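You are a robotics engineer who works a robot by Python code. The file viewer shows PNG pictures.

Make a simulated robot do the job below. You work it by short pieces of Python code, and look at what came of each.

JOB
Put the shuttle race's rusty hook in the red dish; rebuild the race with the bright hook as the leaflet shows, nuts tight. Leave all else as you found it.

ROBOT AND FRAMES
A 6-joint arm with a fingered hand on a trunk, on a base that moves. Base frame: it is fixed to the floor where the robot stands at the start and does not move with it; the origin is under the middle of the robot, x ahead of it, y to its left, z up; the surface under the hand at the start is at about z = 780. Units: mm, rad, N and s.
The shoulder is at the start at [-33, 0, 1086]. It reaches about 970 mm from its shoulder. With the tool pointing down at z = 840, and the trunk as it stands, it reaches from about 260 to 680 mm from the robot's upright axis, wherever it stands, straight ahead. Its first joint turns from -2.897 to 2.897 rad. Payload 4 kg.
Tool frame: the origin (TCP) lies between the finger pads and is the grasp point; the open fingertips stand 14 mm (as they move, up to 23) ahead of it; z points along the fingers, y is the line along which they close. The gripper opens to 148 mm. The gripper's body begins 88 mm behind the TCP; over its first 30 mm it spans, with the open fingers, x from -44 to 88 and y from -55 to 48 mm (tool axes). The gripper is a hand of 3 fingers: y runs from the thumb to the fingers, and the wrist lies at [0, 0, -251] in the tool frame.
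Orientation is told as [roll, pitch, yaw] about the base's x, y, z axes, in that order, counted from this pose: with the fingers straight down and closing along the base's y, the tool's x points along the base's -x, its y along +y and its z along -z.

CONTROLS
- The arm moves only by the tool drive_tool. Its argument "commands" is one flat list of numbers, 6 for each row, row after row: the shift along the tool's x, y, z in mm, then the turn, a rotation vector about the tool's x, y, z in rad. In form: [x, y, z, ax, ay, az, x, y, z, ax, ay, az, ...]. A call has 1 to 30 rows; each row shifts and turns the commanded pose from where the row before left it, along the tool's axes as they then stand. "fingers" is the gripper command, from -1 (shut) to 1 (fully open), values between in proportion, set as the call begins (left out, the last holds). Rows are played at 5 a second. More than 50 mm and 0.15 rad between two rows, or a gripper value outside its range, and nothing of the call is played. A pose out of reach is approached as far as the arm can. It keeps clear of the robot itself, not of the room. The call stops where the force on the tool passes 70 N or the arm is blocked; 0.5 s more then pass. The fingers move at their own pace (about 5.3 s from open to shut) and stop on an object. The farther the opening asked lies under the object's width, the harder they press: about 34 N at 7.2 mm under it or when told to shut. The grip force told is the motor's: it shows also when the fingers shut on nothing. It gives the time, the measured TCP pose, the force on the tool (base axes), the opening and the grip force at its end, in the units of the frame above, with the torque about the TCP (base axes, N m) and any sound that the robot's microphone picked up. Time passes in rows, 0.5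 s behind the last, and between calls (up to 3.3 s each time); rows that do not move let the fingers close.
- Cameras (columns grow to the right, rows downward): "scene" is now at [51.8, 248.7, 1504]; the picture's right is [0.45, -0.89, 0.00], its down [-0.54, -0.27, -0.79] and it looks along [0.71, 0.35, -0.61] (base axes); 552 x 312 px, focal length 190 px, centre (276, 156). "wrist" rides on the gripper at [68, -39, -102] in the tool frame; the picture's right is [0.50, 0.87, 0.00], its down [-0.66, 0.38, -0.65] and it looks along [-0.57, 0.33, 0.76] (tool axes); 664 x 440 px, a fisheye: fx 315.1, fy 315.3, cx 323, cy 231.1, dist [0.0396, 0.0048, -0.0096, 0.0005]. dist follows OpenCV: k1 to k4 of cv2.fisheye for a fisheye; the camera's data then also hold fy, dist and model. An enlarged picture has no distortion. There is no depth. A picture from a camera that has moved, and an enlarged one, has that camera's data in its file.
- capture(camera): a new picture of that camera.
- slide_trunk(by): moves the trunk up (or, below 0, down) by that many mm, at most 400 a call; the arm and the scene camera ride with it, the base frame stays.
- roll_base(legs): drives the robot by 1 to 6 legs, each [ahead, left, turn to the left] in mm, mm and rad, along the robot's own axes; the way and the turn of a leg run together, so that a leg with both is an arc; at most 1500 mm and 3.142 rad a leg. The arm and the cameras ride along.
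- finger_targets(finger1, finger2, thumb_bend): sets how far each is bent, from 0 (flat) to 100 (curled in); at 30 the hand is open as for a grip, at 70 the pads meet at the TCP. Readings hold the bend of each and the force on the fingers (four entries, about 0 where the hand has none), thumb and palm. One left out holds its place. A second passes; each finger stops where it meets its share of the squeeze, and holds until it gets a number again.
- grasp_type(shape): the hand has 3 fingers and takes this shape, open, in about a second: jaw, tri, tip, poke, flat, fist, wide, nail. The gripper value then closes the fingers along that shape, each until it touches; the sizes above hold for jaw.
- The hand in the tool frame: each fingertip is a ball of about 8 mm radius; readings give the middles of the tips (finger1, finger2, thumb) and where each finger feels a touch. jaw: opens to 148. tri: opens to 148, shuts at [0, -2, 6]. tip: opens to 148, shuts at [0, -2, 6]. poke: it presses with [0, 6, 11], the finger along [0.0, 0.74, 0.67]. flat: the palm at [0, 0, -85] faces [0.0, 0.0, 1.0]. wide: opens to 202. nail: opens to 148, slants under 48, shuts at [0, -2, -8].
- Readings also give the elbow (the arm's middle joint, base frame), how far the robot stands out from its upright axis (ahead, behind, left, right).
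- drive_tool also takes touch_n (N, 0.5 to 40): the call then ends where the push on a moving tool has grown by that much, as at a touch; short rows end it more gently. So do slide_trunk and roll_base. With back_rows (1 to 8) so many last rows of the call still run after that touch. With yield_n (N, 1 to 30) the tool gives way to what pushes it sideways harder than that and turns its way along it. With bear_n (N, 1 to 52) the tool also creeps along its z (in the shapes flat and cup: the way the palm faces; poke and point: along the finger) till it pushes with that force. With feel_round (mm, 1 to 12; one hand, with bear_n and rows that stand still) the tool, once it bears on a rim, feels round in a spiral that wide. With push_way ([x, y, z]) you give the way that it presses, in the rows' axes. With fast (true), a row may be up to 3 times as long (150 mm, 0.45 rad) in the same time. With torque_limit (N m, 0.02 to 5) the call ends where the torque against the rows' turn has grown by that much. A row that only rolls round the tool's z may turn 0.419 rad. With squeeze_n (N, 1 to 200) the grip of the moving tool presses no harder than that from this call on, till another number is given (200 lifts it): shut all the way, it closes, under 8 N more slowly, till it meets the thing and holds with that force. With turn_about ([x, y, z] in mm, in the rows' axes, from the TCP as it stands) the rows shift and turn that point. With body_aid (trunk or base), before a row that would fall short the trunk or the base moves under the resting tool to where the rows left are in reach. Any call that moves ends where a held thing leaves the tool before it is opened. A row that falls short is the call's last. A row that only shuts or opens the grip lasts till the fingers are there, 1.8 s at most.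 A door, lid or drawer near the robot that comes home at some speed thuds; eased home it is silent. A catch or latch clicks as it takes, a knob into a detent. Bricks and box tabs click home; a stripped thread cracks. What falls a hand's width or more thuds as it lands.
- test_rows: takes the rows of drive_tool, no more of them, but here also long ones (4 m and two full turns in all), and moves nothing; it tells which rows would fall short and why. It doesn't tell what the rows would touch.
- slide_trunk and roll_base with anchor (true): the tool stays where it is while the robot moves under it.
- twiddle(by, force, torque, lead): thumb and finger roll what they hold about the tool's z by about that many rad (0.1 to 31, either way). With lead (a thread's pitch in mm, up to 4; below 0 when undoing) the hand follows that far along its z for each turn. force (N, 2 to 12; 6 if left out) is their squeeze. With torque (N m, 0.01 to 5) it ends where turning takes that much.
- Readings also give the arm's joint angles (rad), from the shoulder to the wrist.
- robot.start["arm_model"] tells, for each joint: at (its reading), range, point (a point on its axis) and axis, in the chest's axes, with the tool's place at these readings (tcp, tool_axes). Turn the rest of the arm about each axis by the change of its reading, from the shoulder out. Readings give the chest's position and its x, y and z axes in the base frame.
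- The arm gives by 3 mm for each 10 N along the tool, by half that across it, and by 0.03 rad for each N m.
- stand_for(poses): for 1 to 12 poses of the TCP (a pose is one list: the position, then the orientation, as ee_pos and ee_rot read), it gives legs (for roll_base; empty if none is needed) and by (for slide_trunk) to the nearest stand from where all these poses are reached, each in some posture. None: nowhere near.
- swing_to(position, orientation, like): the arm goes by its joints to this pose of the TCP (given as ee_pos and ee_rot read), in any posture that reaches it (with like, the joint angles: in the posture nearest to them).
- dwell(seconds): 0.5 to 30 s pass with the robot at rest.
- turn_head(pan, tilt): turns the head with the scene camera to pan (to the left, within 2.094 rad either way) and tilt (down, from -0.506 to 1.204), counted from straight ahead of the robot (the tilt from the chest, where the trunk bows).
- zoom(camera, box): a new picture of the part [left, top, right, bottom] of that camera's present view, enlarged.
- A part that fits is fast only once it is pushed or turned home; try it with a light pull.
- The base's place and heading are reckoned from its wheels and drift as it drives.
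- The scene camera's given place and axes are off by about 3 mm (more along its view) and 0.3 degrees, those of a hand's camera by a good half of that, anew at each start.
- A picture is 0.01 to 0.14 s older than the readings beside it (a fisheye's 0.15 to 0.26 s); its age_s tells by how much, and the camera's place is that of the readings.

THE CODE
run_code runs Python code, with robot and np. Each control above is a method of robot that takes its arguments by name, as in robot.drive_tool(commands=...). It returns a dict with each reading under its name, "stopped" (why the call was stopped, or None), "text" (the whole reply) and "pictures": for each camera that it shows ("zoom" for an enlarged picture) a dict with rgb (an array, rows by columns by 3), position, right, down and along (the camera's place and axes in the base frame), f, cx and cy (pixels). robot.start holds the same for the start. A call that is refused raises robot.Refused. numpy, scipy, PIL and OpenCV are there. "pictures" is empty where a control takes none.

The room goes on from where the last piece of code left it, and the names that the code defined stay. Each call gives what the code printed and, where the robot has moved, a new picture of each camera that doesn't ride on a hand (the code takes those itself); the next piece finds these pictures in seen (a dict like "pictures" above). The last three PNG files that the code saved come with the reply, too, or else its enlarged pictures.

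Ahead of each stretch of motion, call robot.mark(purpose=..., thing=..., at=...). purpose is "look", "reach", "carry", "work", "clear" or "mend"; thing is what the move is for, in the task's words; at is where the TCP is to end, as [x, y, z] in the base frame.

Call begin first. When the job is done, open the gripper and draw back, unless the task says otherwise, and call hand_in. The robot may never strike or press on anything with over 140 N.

Request:
begin()

```text
The code runs in /workdir/runs/start0.
time: 0.0
ee_pos: [363.5, -174.1, 1022.2]
ee_rot: [0.0, 0.0, 0.0]
wrist_force: [-0.4, 0.3, 0.4]
ft_torque: [-0.02, -0.01, -0.02]
opening: 147.7
grasp_force: 0.0
shape: jaw
bend: [30.0, 30.0, 30.0]
finger forces: [0.1, 0.0, 0.1, 0.0, 0.1, 0.0]
fingertips: [[70.7, 40.3, 5.8], [-71.6, 41.3, 6.4], [0.3, -81.9, 6.0]]
joint angles: [0.449, 0.094, 0.0, 1.937, 0.086, 0.965, -2.063]
elbow: [90.7, -33.1, 1440.1]
trunk travel left (down, up): [-238.0, 79.0]
robot x, y, heading: [3.0, -1.6, -0.006]
stands out: [445.0, 298.0, 374.0, 264.0]
chest position: [-62.3, -0.5, 1090.7]
chest axes: [[0.9868, 0.0, -0.1619], [0.0, 1.0, 0.0], [0.1619, 0.0, 0.9868]]
head pan, tilt: [0.464, 0.654]
at 0 s; pictures: scene
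```

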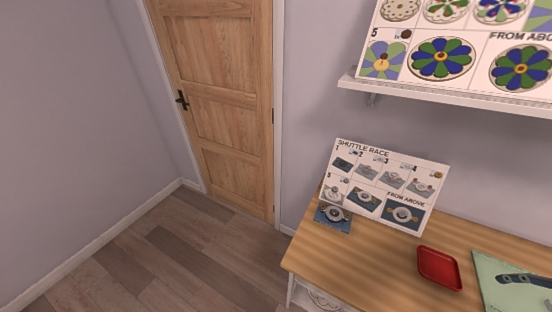

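```python
print(robot.start.keys())
print(robot.start['arm_model'])
from PIL import Image
def save(p,name,scale=1):
    im=Image.fromarray(np.asarray(p['rgb']).astype('uint8'))
    if scale!=1: im=im.resize((int(im.width*scale),int(im.height*scale)),Image.LANCZOS)
    im.save(name)
r=robot.zoom(camera='scene',box=[310,130,460,240]); p=r['pictures']['zoom']; save(p,'a.png'); print({k:v for k,v in p.items() if k!='rgb'},p['rgb'].shape)
r=robot.zoom(camera='scene',box=[300,190,370,240]); p=r['pictures']['zoom']; save(p,'b.png')
r=robot.capture(camera='wrist'); p=r['pictures']['wrist']; save(p,'c.png'); print({k:v for k,v in p.items() if k!='rgb'},p['rgb'].shape)
```

```text
dict_keys(['stopped', 'text', 'time', 'ee_pos', 'ee_rot', 'wrist_force', 'ft_torque', 'opening', 'grasp_force', 'shape', 'bend', 'finger forces', 'fingertips', 'joint angles', 'elbow', 'trunk travel left (down, up)', 'robot x, y, heading', 'stands out', 'chest position', 'chest axes', 'head pan, tilt', 'pictures', 'arm_model'])
{'at': [0.4489, 0.09442, 0.0, 1.93766, 0.0857, 0.96429, -2.0635], 'range': [[-2.86234, 2.86234], [-1.46608, 2.05949], [0.0, 0.0], [0.03491, 2.56563], [-2.86234, 2.86234], [-2.00713, 2.00713], [-3.00197, 3.00197]], 'point': [[30.0, 0.0, -167.5], [30.0, 0.0, 0.0], [39.5, -4.6, 111.8], [95.9, -31.8, 369.1], [200.4, -82.1, 354.0], [390.0, -173.4, 249.4], [401.3, -173.4, 180.3]], 'axis': [[0.0, 0.0, -1.0], [0.434, 0.9009, 0.0], [0.0, 0.0, 0.0], [0.434, 0.9009, 0.0], [0.8068, -0.3886, -0.4451], [0.4667, 0.8811, 0.0767], [0.1621, 0.0, -0.9868]], 'slides': [False, False, False, False, False, False, False], 'tcp': [430.6, -173.4, 2.0], 'tool_axes': [[-0.9868, 0.0, -0.1621], [0.0, 1.0, 0.0], [0.1621, 0.0, -0.9868]]}
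{'position': array([  51.8,  248.7, 1504. ]), 'right': array([ 0.4471, -0.8945,  0.    ]), 'down': array([-0.5446, -0.2722, -0.7933]), 'along': array([ 0.7096,  0.3547, -0.6089]), 'f': 538.6, 'cx': -33.2, 'cy': 73.7, 'age_s': 0.101} (312, 552, 3)
{'position': array([ 295. , -212.2, 1125.2]), 'right': array([-4.997e-01,  8.662e-01, -5.000e-04]), 'down': array([0.6552, 0.3783, 0.6539]), 'along': array([ 0.5666,  0.3265, -0.7566]), 'f': 315.1, 'cx': 323.0, 'cy': 231.1, 'fy': 315.3, 'dist': array([ 0.0396,  0.0048, -0.0096,  0.0005]), 'model': 'fisheye', 'age_s': 0.182} (440, 664, 3)
at 0 s; pictures: a.png, b.png, c.png
```

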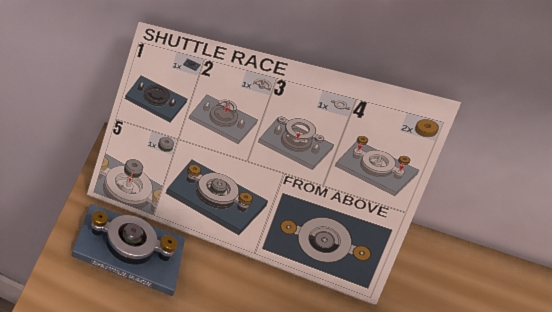

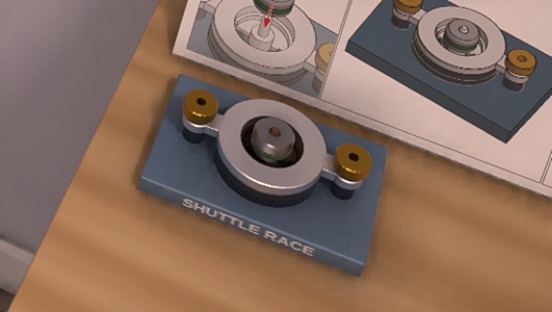

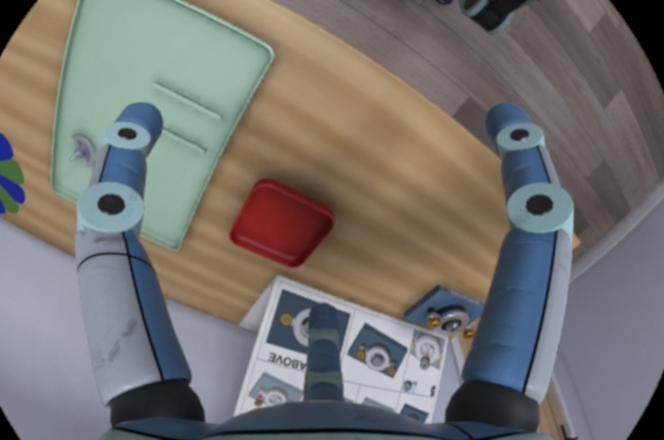

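```python
def zm(box,name,cam='scene',scale=2):
    r=robot.zoom(camera=cam,box=list(map(float,box))); p=r['pictures']['zoom']; save(p,name,scale); return p
p1=zm([330,140,385,185],'a.png')
p2=zm([378,150,448,200],'b.png')
p3=zm([318,175,388,218],'c.png')
```

```text
at 0 s; pictures: a.png, b.png, c.png
```

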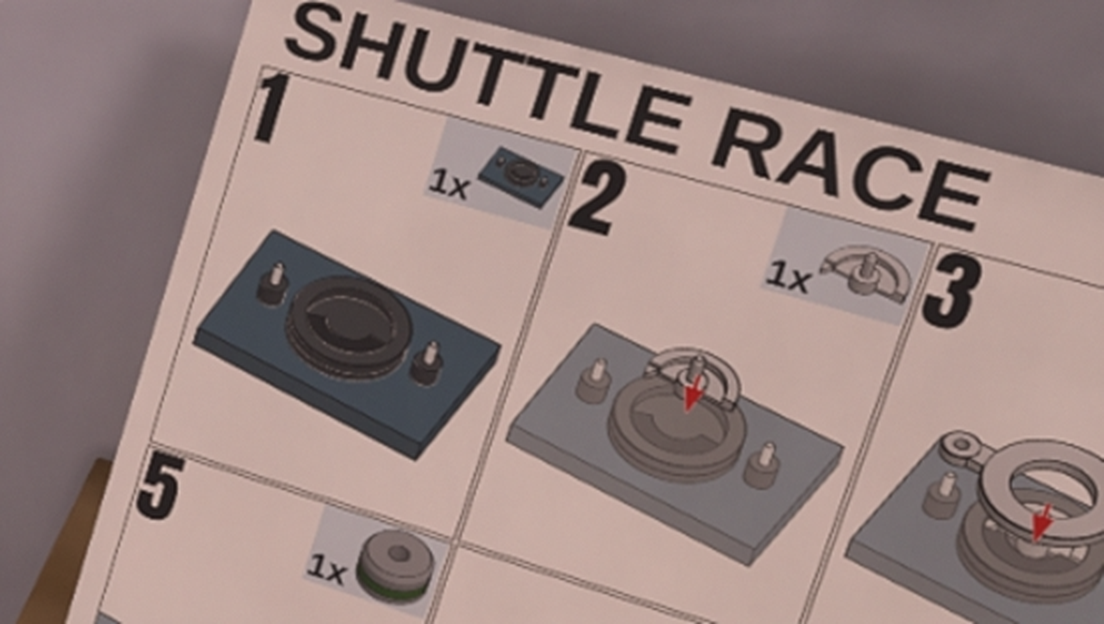

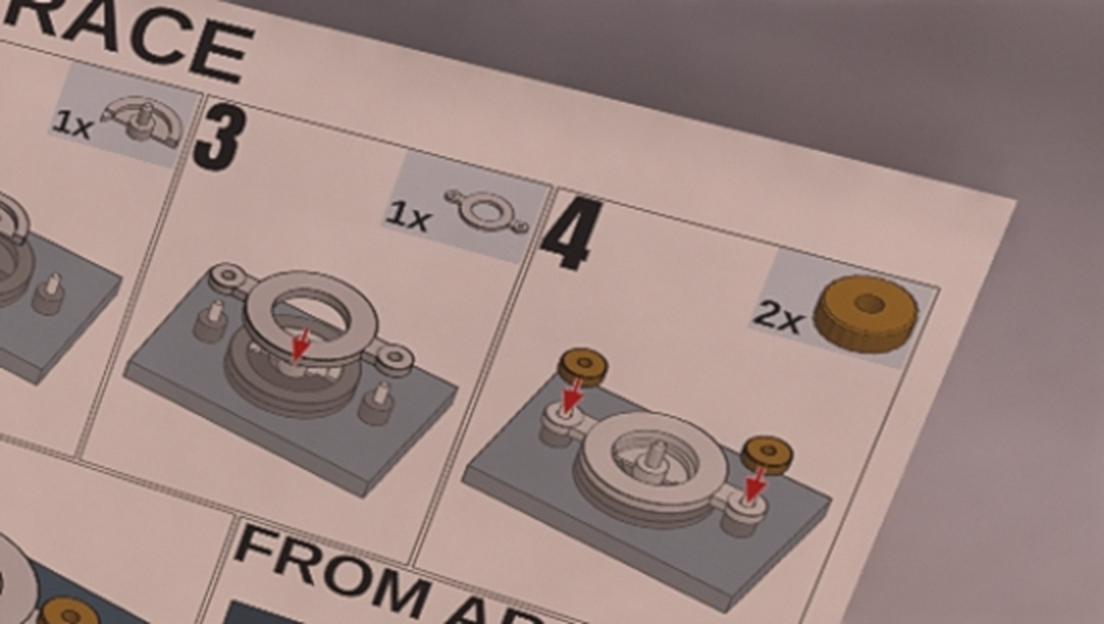

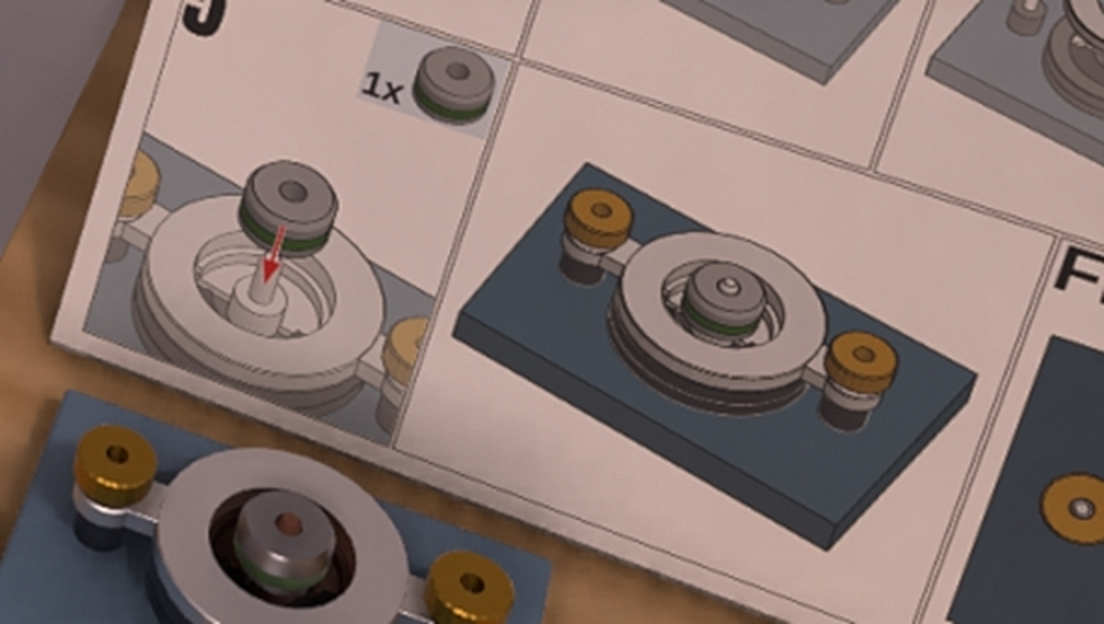

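```python
p1=zm([378,190,434,236],'a.png')
p2=zm([460,240,552,312],'b.png')
p3=zm([40,110,130,185],'c.png',cam='wrist');print({k:v for k,v in p3.items() if k!='rgb'},p3['rgb'].shape)
```

```text
{'position': array([ 295. , -212.2, 1125.2]), 'right': array([-4.997e-01,  8.662e-01, -5.000e-04]), 'down': array([0.6552, 0.3783, 0.6539]), 'along': array([ 0.5666,  0.3265, -0.7566]), 'f': 1145.9, 'cx': 1460.0, 'cy': 739.1, 'age_s': 0.182} (664, 664, 3)
at 0 s; pictures: a.png, b.png, c.png
```

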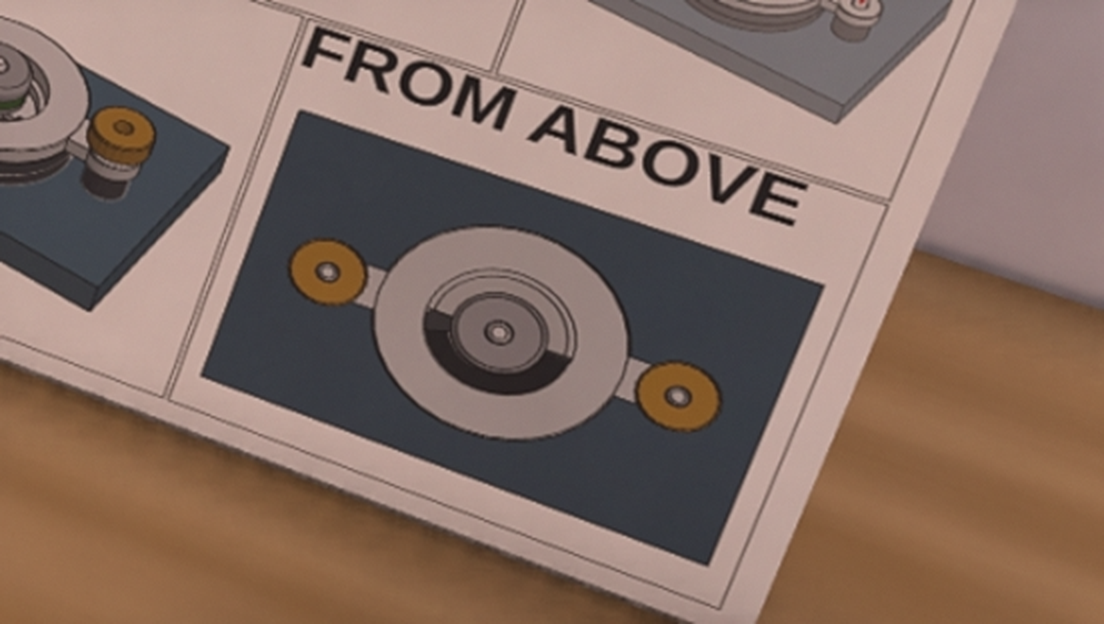

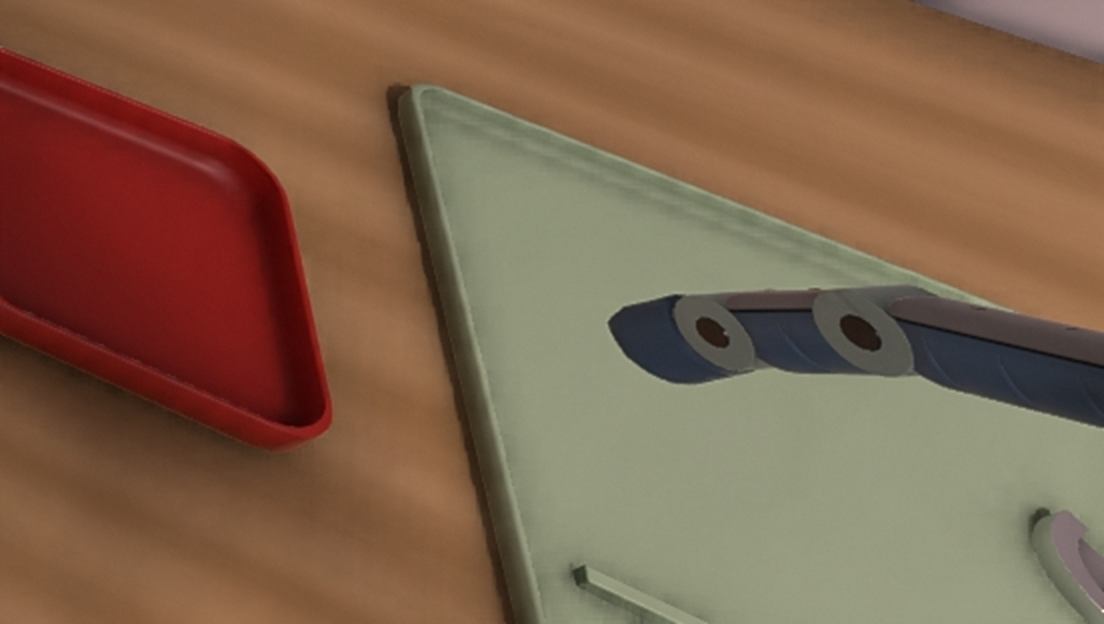

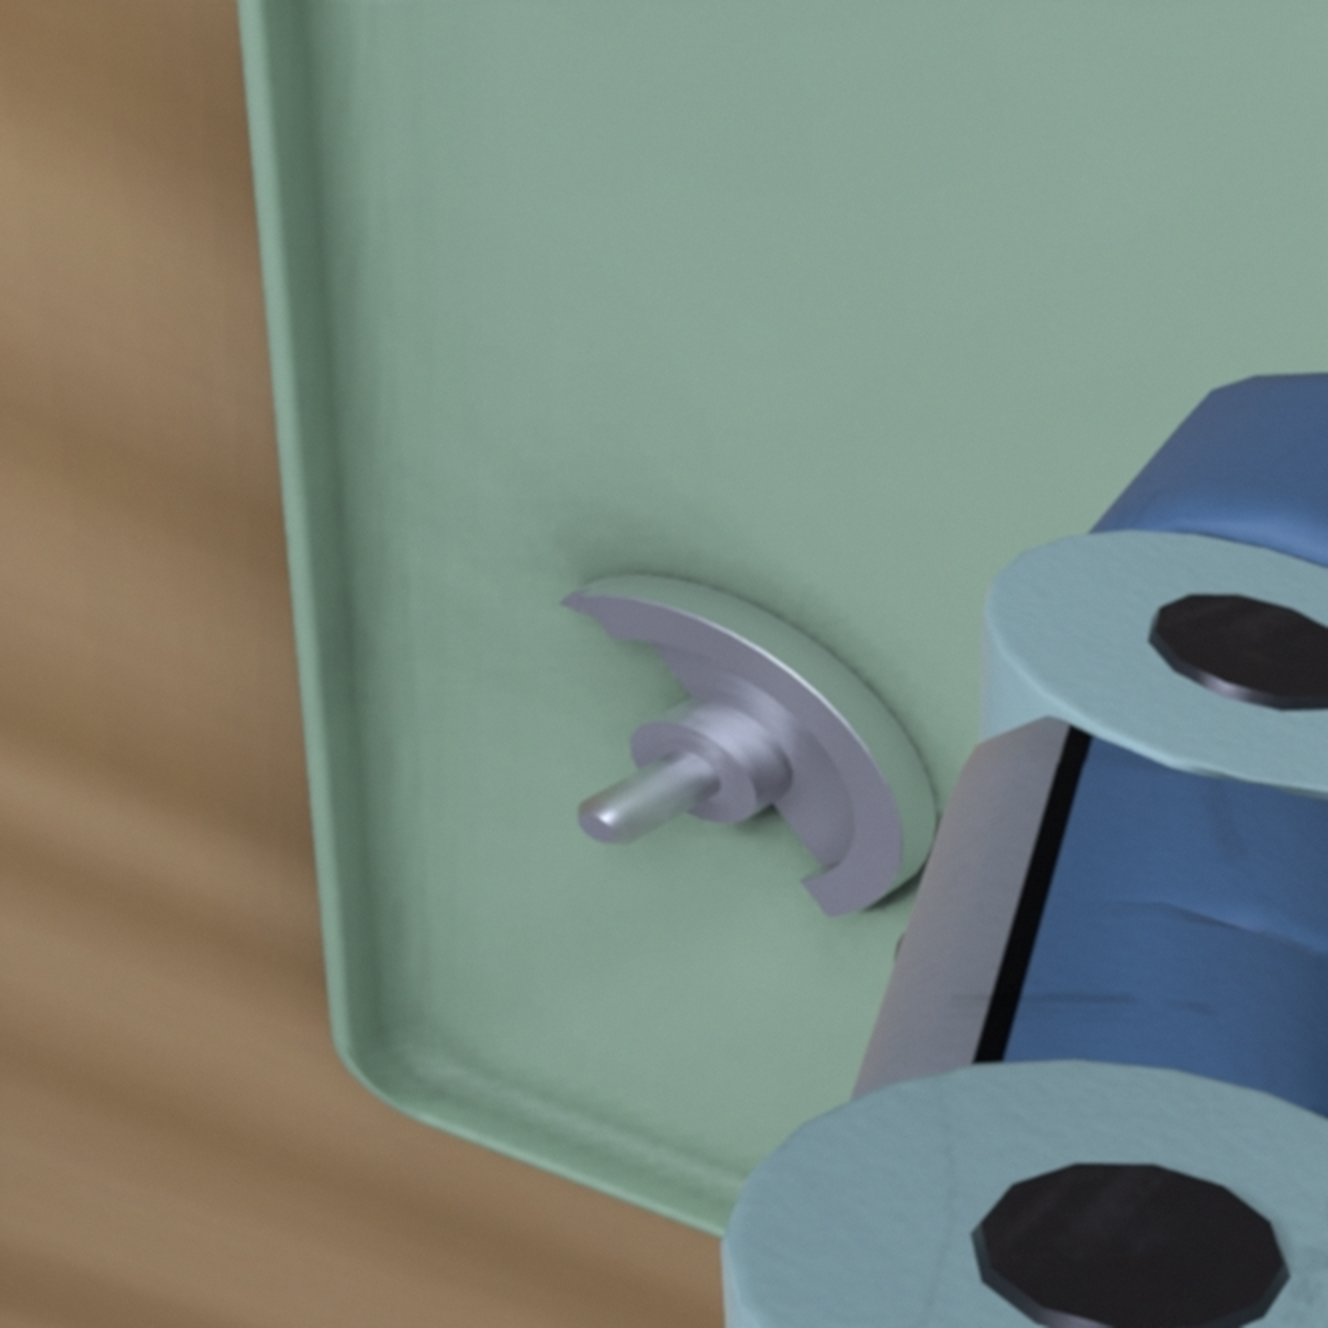

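```python
import cv2
from scipy.spatial.transform import Rotation as Rot
np.set_printoptions(precision=2,suppress=True)
def ray(p,u,v):
    if p.get('model')=='fisheye':
        K=np.array([[p['f'],0,p['cx']],[0,p['fy'],p['cy']],[0,0,1]])
        x,y=cv2.fisheye.undistortPoints(np.array([[[u,v]]],float),K,np.array(p['dist'],float))[0,0]
    else:
        x=(u-p['cx'])/p['f']; y=(v-p['cy'])/p['f']
    d=x*np.array(p['right'])+y*np.array(p['down'])+np.array(p['along'])
    return np.array(p['position'],float),d/np.linalg.norm(d)
def atz(p,u,v,z):
    o,d=ray(p,u,v); return o+d*(z-o[2])/d[2]
def proj(p,X):
    X=np.atleast_2d(X)-np.array(p['position'])
    c=np.stack([X@np.array(p['right']),X@np.array(p['down']),X@np.array(p['along'])],1)
    if p.get('model')=='fisheye':
        r=np.hypot(c[:,0],c[:,1]); th=np.arctan2(r,c[:,2]); k=p['dist']
        td=th*(1+k[0]*th**2+k[1]*th**4+k[2]*th**6+k[3]*th**8)
        return np.stack([p['cx']+p['f']*td*c[:,0]/r,p['cy']+p['fy']*td*c[:,1]/r],1)
    return np.stack([p['cx']+p['f']*c[:,0]/c[:,2],p['cy']+p['f']*c[:,1]/c[:,2]],1)
def tri(*rays):
    A=np.zeros((3,3));b=np.zeros(3)
    for o,d in rays:
        M=np.eye(3)-np.outer(d,d);A+=M;b+=M@o
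    X=np.linalg.solve(A,b)
    return X,[round(float(np.linalg.norm(np.cross(X-o,d))),2) for o,d in rays]
S0=robot.start['pictures']['scene']
W0=robot.capture(camera='wrist')['pictures']['wrist']
pa=zm([309,197,359,236],'a.png')
pb=zm([410,275,500,365],'b.png',cam='wrist')
for n,(u,v) in dict(race=(334,213),dish=(438,268),trayc=(473,251),tablec=(281,265),leafL=(319,198),leafR=(421,237)).items(): print(n,atz(S0,u,v,785))
for n,(u,v) in dict(hook=(82,148),dish=(283,222),t1=(273,52),t2=(178,249),t3=(52,188),r1=(155,84),r2=(220,117),r3=(205,151)).items(): print(n,atz(W0,u,v,785))
```

```text
race [631.31 248.53 785.  ]
dish [ 565.83 -131.19  785.  ]
trayc [ 695.89 -258.45  785.  ]
tablec [327.97 366.87 785.  ]
leafL [684.67 332.99 785.  ]
leafR [673.2  -88.61 785.  ]
hook [ 585.04 -430.81  785.  ]
dish [ 563.19 -122.26  785.  ]
t1 [ 364.71 -231.52  785.  ]
t2 [ 699.36 -248.38  785.  ]
t3 [ 688.55 -489.    785.  ]
r1 [ 453.72 -341.8   785.  ]
r2 [ 458.96 -254.38  785.  ]
r3 [ 509.57 -256.34  785.  ]
at 0 s; pictures: a.png, b.png
```

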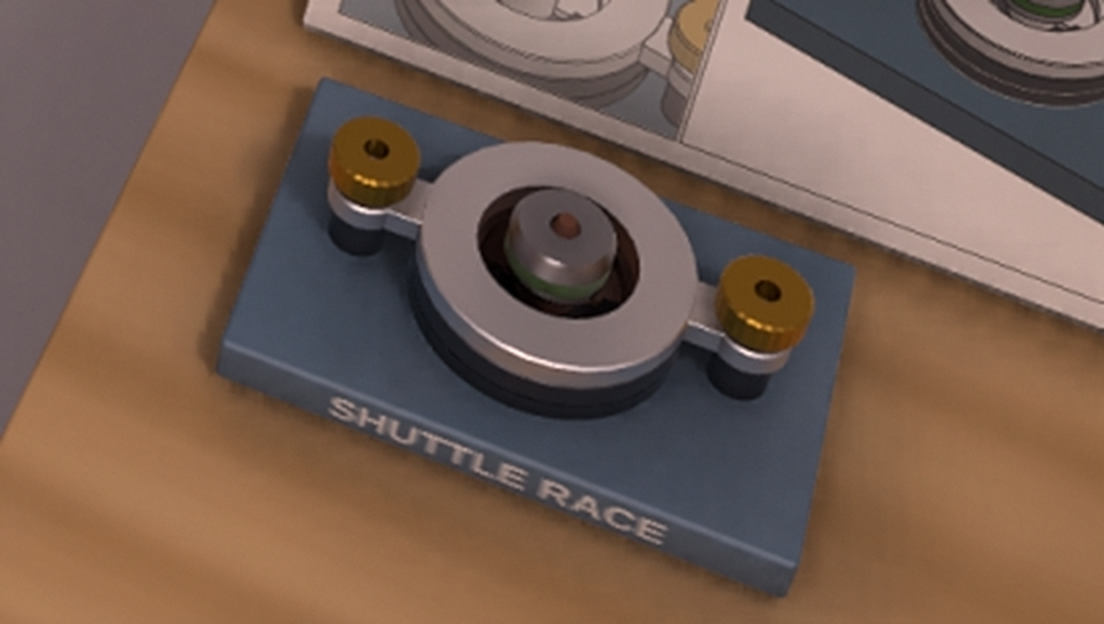

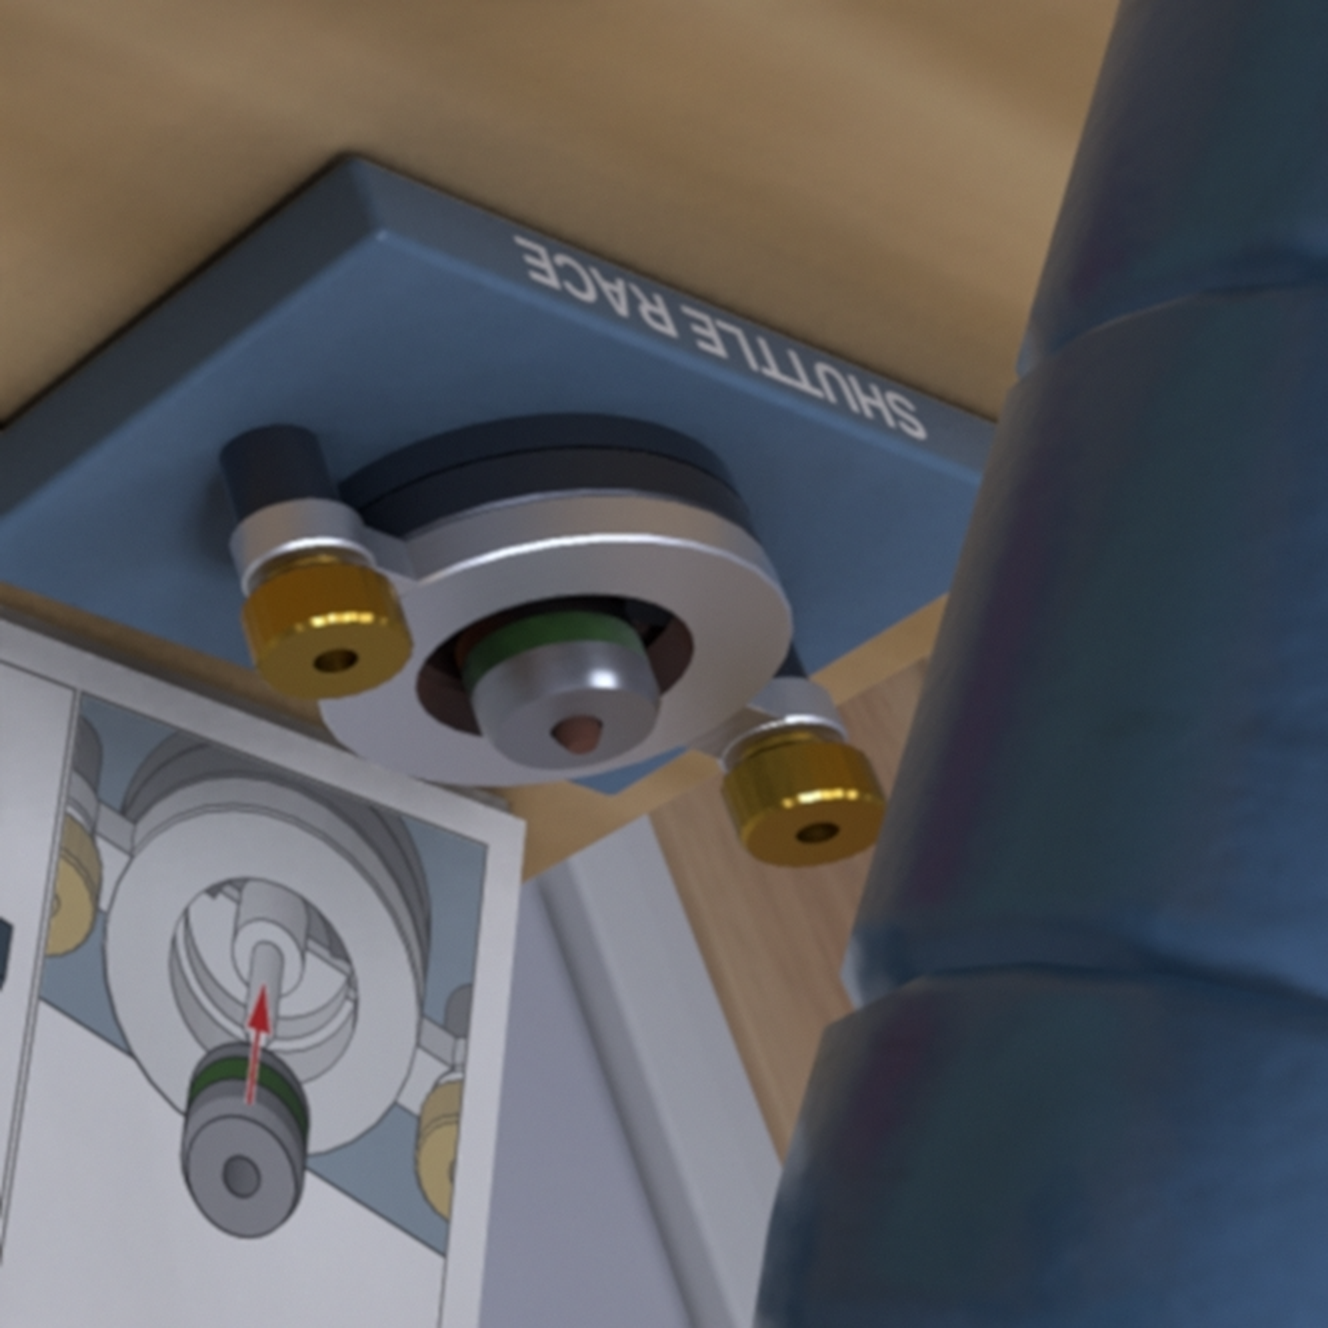

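```python
def R2(p,u,v,s=2): return ray(p,(u+0.5)/s-0.5,(v+0.5)/s-0.5)
def Z2(p,u,v,z,s=2): return atz(p,(u+0.5)/s-0.5,(v+0.5)/s-0.5,z)
pts=dict(nutR=((768,290),(335,660)),nutL=((376,149),(817,831)),pin=((566,220),(579,742)),cornTop=((797,566),(381,236)),cornBot=((785,597),(350,153)))
for k,(a,b) in pts.items(): print(k,*tri(R2(pa,*a),R2(pb,*b)))
for k,(u,v,z) in dict(FL=(223,341,795),BL=(325,78,795),BR=(855,267,795),FR=(797,566,795)).items(): print(k,Z2(pa,u,v,z))
print(pa['f'],pb['f'])
pa0,pb0=pa,pb
pc=zm([120,50,260,190],'a.png',cam='wrist')
pd=zm([220,160,350,290],'b.png',cam='wrist')
```

```text
nutR [604.36 196.71 836.5 ] [0.01, 0.01]
nutL [603.26 298.76 836.05] [0.09, 0.09]
pin [604.22 247.96 834.89] [0.14, 0.14]
cornTop [555.32 172.86 799.98] [0.24, 0.24]
cornBot [555.52 172.53 784.94] [0.15, 0.15]
FL [556.83 321.49 795.  ]
BL [655.21 322.01 795.  ]
BR [656.98 173.44 795.  ]
FR [558.58 172.35 795.  ]
1519.2 1767.2
at 0 s; pictures: a.png, b.png
```

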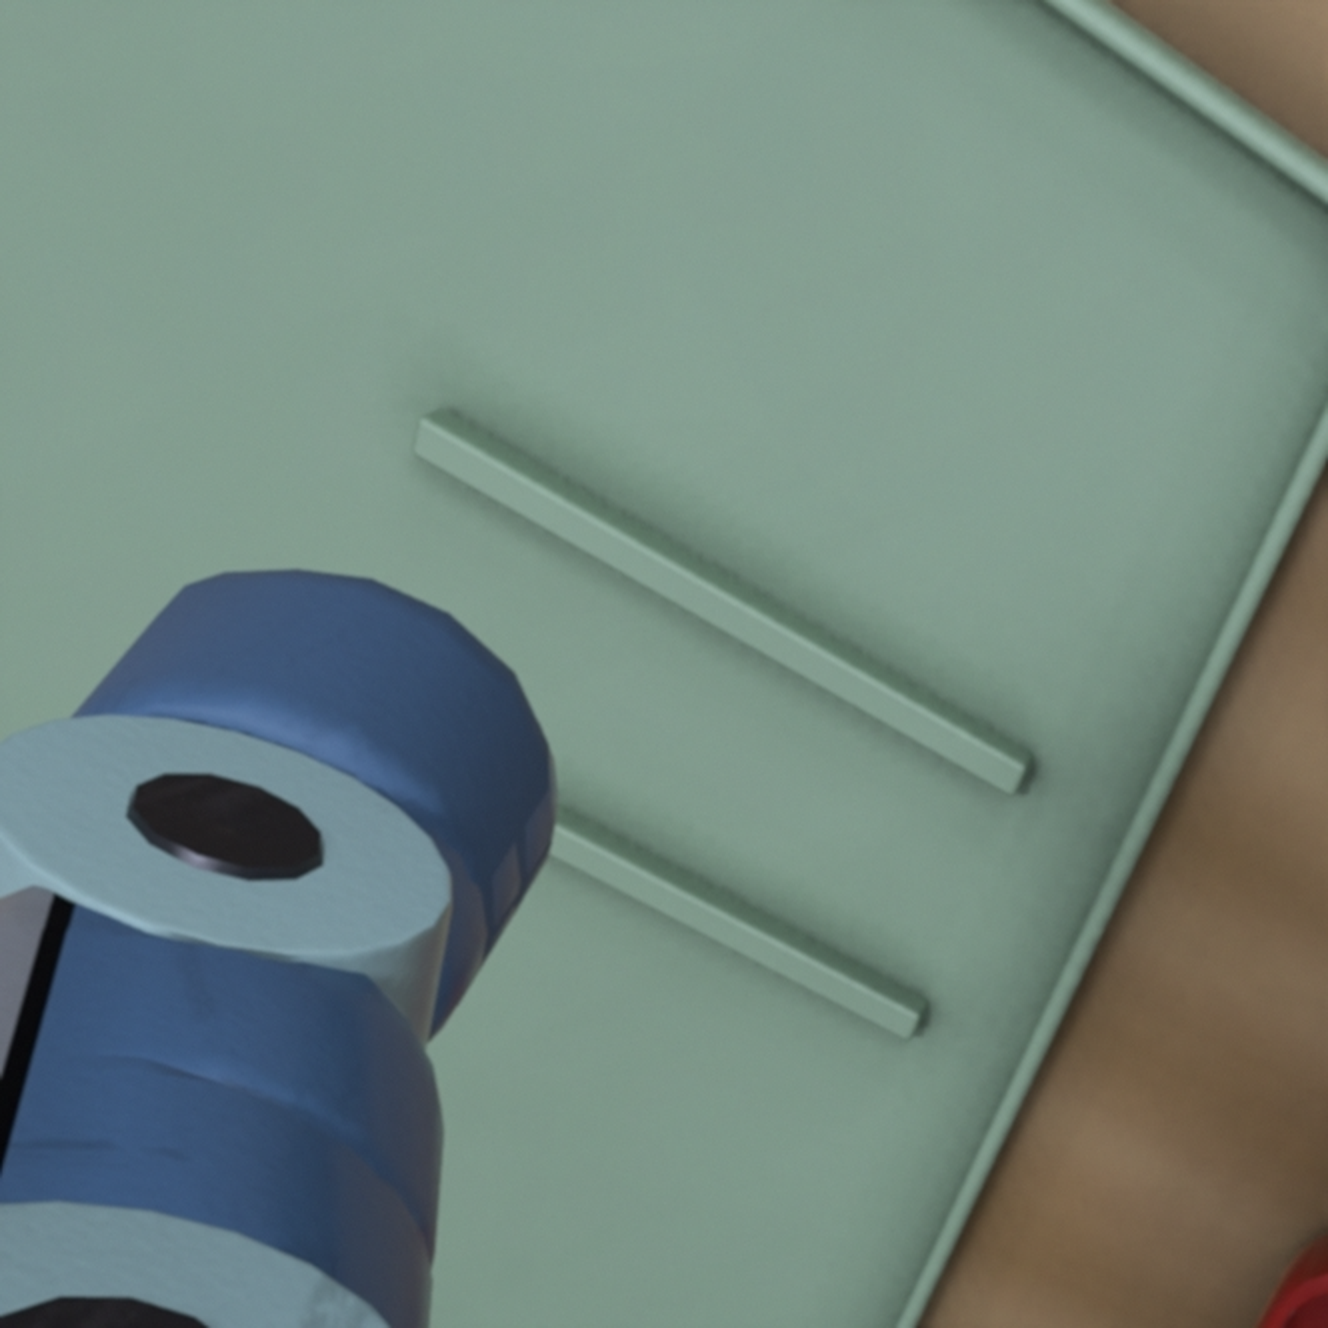

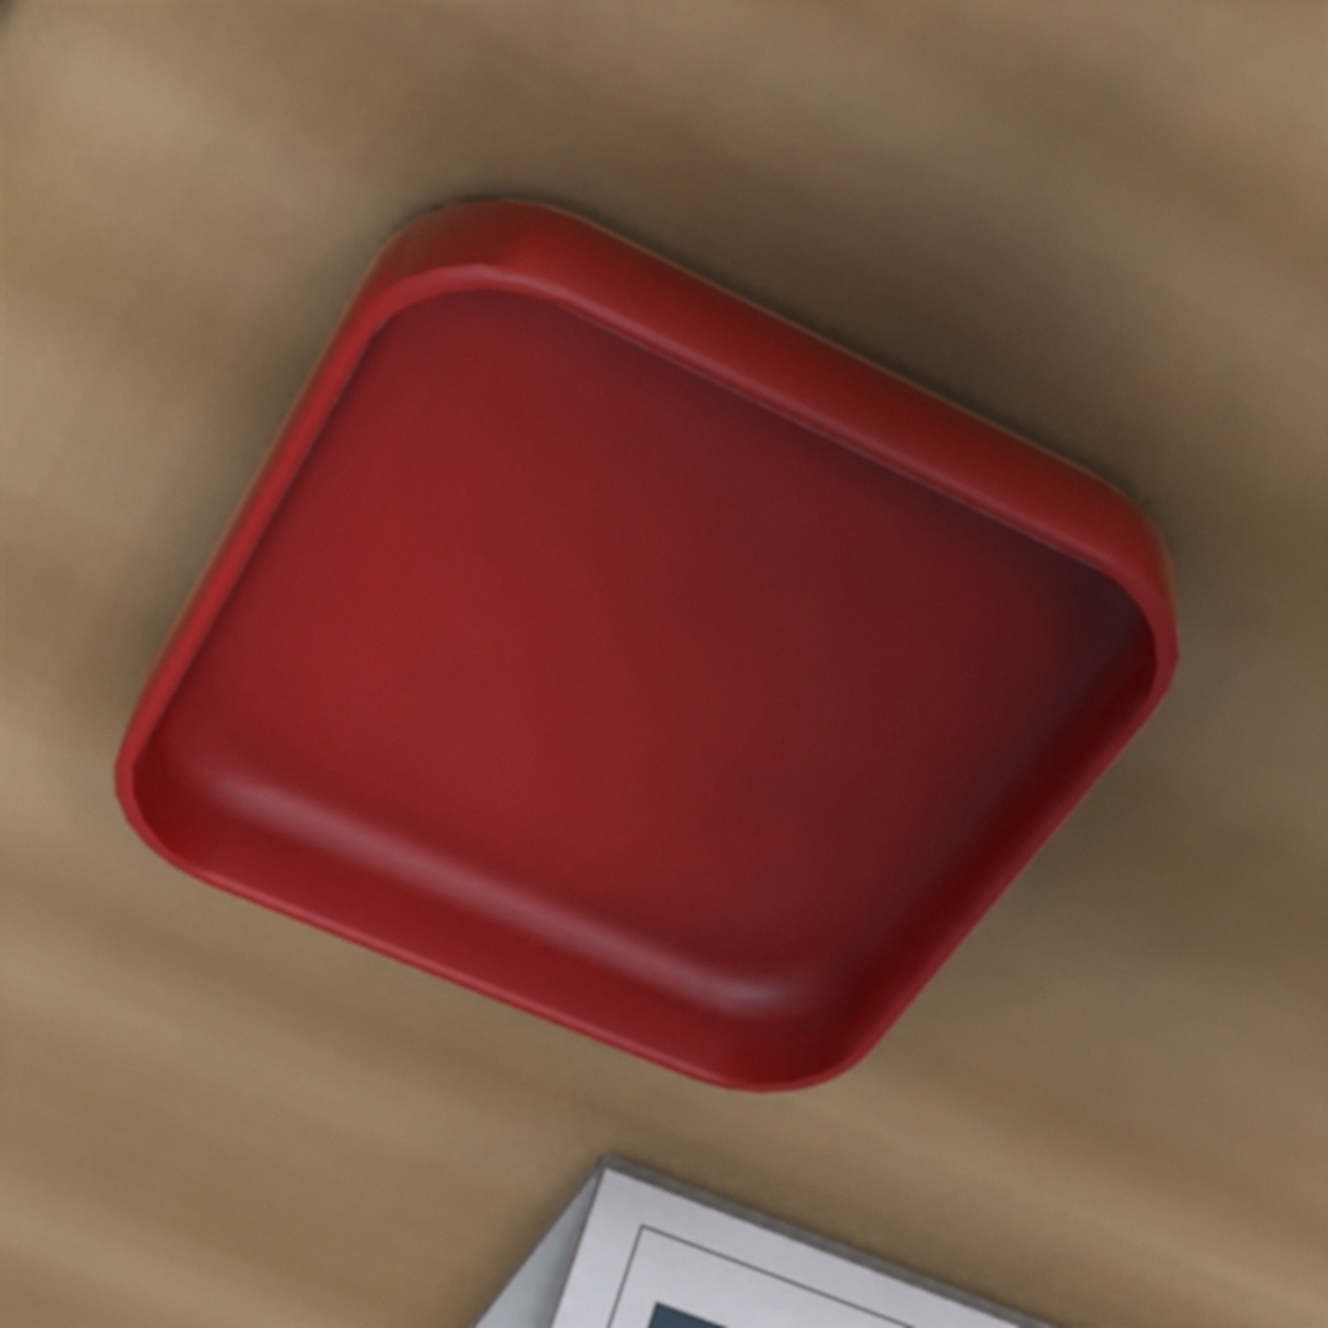

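```python
print('floor/wall',atz(S0,290,236,0),atz(S0,270,224,0),atz(S0,205,196,0))
print('table back',atz(S0,440,211,783),atz(S0,550,245,783))
def atx(p,u,v,x):
    o,d=ray(p,u,v); return o+d*(x-o[0])/d[0]
pe=zm([325,55,405,115],'a.png')
robot.mark(purpose='look',thing='shuttle race, red dish and bright hook',at=[363.5,-174.1,1022.2])
r=robot.turn_head(pan=-0.35,tilt=0.8); print(r['text'])
S1=robot.capture(camera='scene')['pictures']['scene']; save(S1,'b.png',2.5)
print({k:v for k,v in S1.items() if k!='rgb'})
```

```text
floor/wall [870.12 526.32   0.  ] [894.71 729.55   0.  ] [ 880.79 1473.22    0.  ]
table back [ 858.19 -178.26  783.  ] [ 860.12 -533.19  783.  ]
time: 1.5
ee_pos: [363.5, -174.1, 1022.2]
ee_rot: [0.0, 0.0, 0.0]
wrist_force: [0.3, 0.9, 0.1]
ft_torque: [-0.01, 0.0, 0.0]
opening: 147.7
grasp_force: 0.1
shape: jaw
bend: [30.0, 30.0, 30.0]
finger forces: [0.0, 0.0, 0.1, 0.1, 0.0, 0.1]
fingertips: [[70.7, 40.3, 5.8], [-71.6, 41.3, 6.4], [0.3, -81.9, 6.0]]
joint angles: [0.449, 0.094, 0.0, 1.937, 0.086, 0.965, -2.063]
elbow: [90.7, -33.1, 1440.1]
trunk travel left (down, up): [-238.0, 79.0]
robot x, y, heading: [3.0, -1.6, -0.006]
stands out: [445.0, 298.0, 356.0, 264.0]
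chest position: [-62.3, -0.5, 1090.7]
chest axes: [[0.9868, 0.0, -0.1619], [0.0, 1.0, 0.0], [0.1619, 0.0, 0.9868]]
head pan, tilt: [-0.349, 0.798]
{'position': array([  50.2,  182.4, 1492. ]), 'right': array([-0.34, -0.94,  0.  ]), 'down': array([-0.67,  0.24, -0.7 ]), 'along': array([ 0.66, -0.24, -0.72]), 'f': 189.9, 'cx': 276.0, 'cy': 156.0, 'age_s': 0.102}
at 2 s; pictures: scene, a.png, b.png
```

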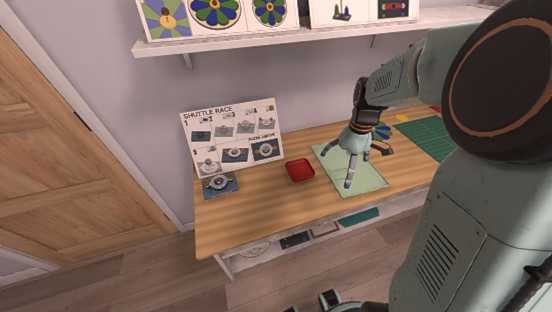

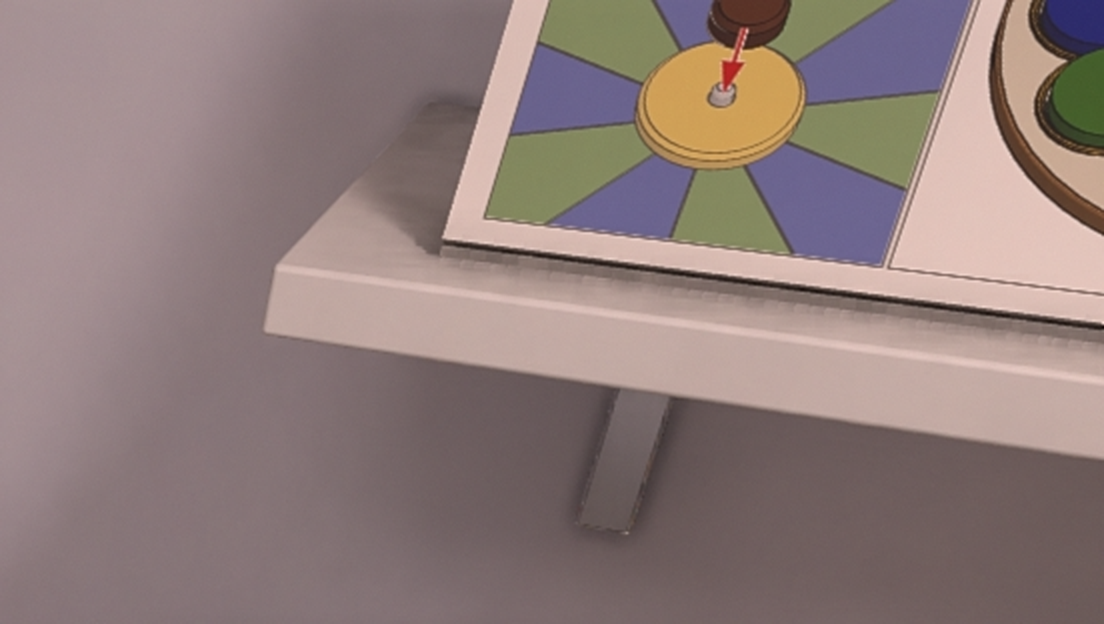

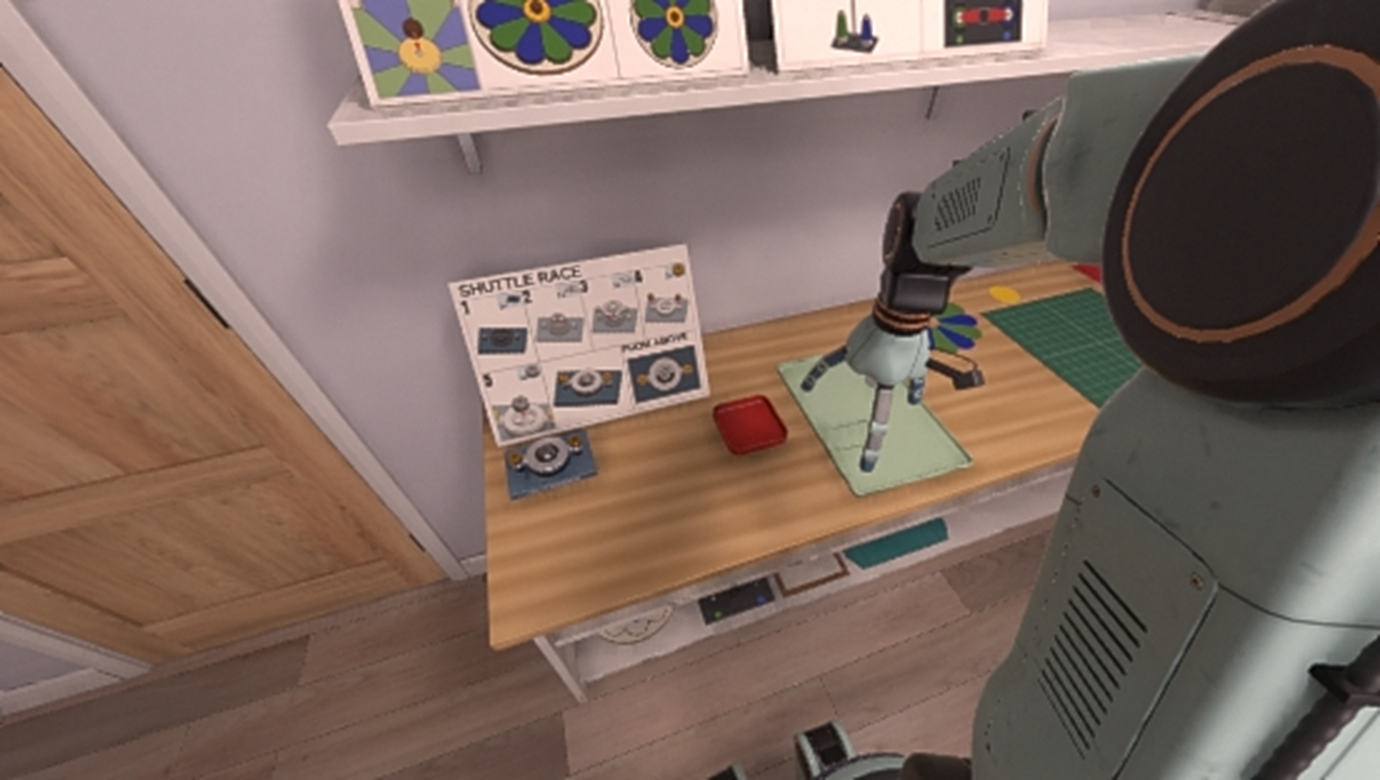

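```python
b=atx(pe,428/2,103/2,888); print(b); f=atz(pe,277/2,267/2,b[2]); print(f, atx(pe,265/2,332/2,f[0]))
print(tri(R2(pe,277,267),R2(S1,329,124,2.5)))
print('leaf top L',tri(ray(S0,337,138),R2(S1,449,283,2.5)))
print('leaf top R',tri(ray(S0,450,166),R2(S1,685,245,2.5)))
print('leaf bot L',tri(R2(pa0,305,22),R2(pb0,524,821)))
for yaw in [0,np.pi/2,-np.pi/2,np.pi,0.5,-0.5]:
    P=[[604,248,830,0,0,yaw],[603,299,835,0,0,yaw],[603,299,900,0,0,yaw],[604,197,835,0,0,yaw]]
    print(yaw, robot.stand_for(poses=P)['text'], '|', robot.stand_for(poses=P+[[585,-425,815,0,0,yaw],[585,-425,880,0,0,yaw]])['text'])
```

```text
[ 888.    337.39 1338.29]
[ 656.07  343.32 1338.29] [ 656.07  343.15 1320.04]
(array([ 665.29,  344.66, 1336.98]), [1.09, 1.09])
leaf top L (array([ 813.03,  326.59, 1057.06]), [1.82, 1.82])
leaf top R (array([ 784.03,  -73.06, 1067.2 ]), [0.05, 0.05])
leaf bot L (array([678.95, 334.03, 788.1 ]), [0.05, 0.05])
0 legs: [[75.0, 150.0, 0.0]]
by: 0.0 | legs: [[75.0, 0.0, 0.0], [0.0, 0.0, 0.262]]
by: 0.0
1.5707963267948966 legs: [[75.0, 150.0, 0.0], [0.0, 0.0, -0.262]]
by: 0.0 | legs: [[75.0, 0.0, 0.0], [0.0, 0.0, 0.262]]
by: 0.0
-1.5707963267948966 legs: [[75.0, 150.0, 0.0]]
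by: 0.0 | legs: [[75.0, 0.0, 0.0], [0.0, 0.0, 0.262]]
by: 0.0
3.141592653589793 legs: [[75.0, 150.0, 0.0]]
by: 0.0 | legs: [[75.0, 0.0, 0.0], [0.0, 0.0, 0.262]]
by: 0.0
0.5 legs: [[75.0, 150.0, 0.0]]
by: 0.0 | legs: [[75.0, 0.0, 0.0], [0.0, 0.0, 0.262]]
by: 0.0
-0.5 legs: [[75.0, 150.0, 0.0]]
by: 0.0 | legs: [[75.0, 0.0, 0.0], [0.0, 0.0, 0.262]]
by: 0.0
at 2 s; pictures: scene
```

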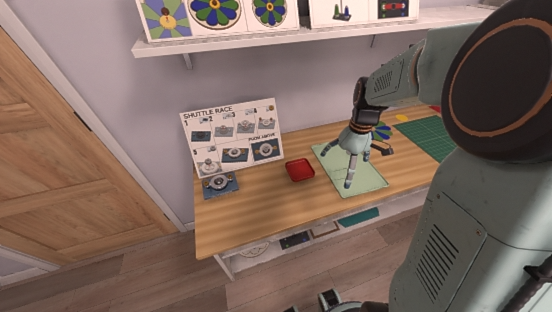

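```python
print('caster',Z2(S1,820,728,60,2.5),Z2(S1,820,728,120,2.5))
print('leg foot',Z2(S1,582,703,0,2.5),'leg top',Z2(S1,535,636,740,2.5))
print('table edge',Z2(S1,491,642,784,2.5),Z2(S1,1075,447,784,2.5))
print('wrist caster',atz(W0,495,30,60),atz(W0,495,30,120))
print(tri(R2(S1,820,728,2.5),ray(W0,497,30)))
zm([190,200,400,312],'a.png')
pf=zm([300,135,400,205],'b.png')
pg=zm([196,165,246,205],'c.png')
```

```text
caster [ 150.82 -196.38   60.  ] [ 146.6  -180.51  120.  ]
leg foot [420.48 357.35   0.  ] leg top [343.84 319.56 740.  ]
table edge [339.49 369.33 784.  ] [ 316.36 -677.4   784.  ]
wrist caster [ 36.78 301.62  60.  ] [ 51.33 272.68 120.  ]
(array([146.35, -13.71, 685.75]), [43.03, 43.03])
at 2 s; pictures: a.png, b.png, c.png
```

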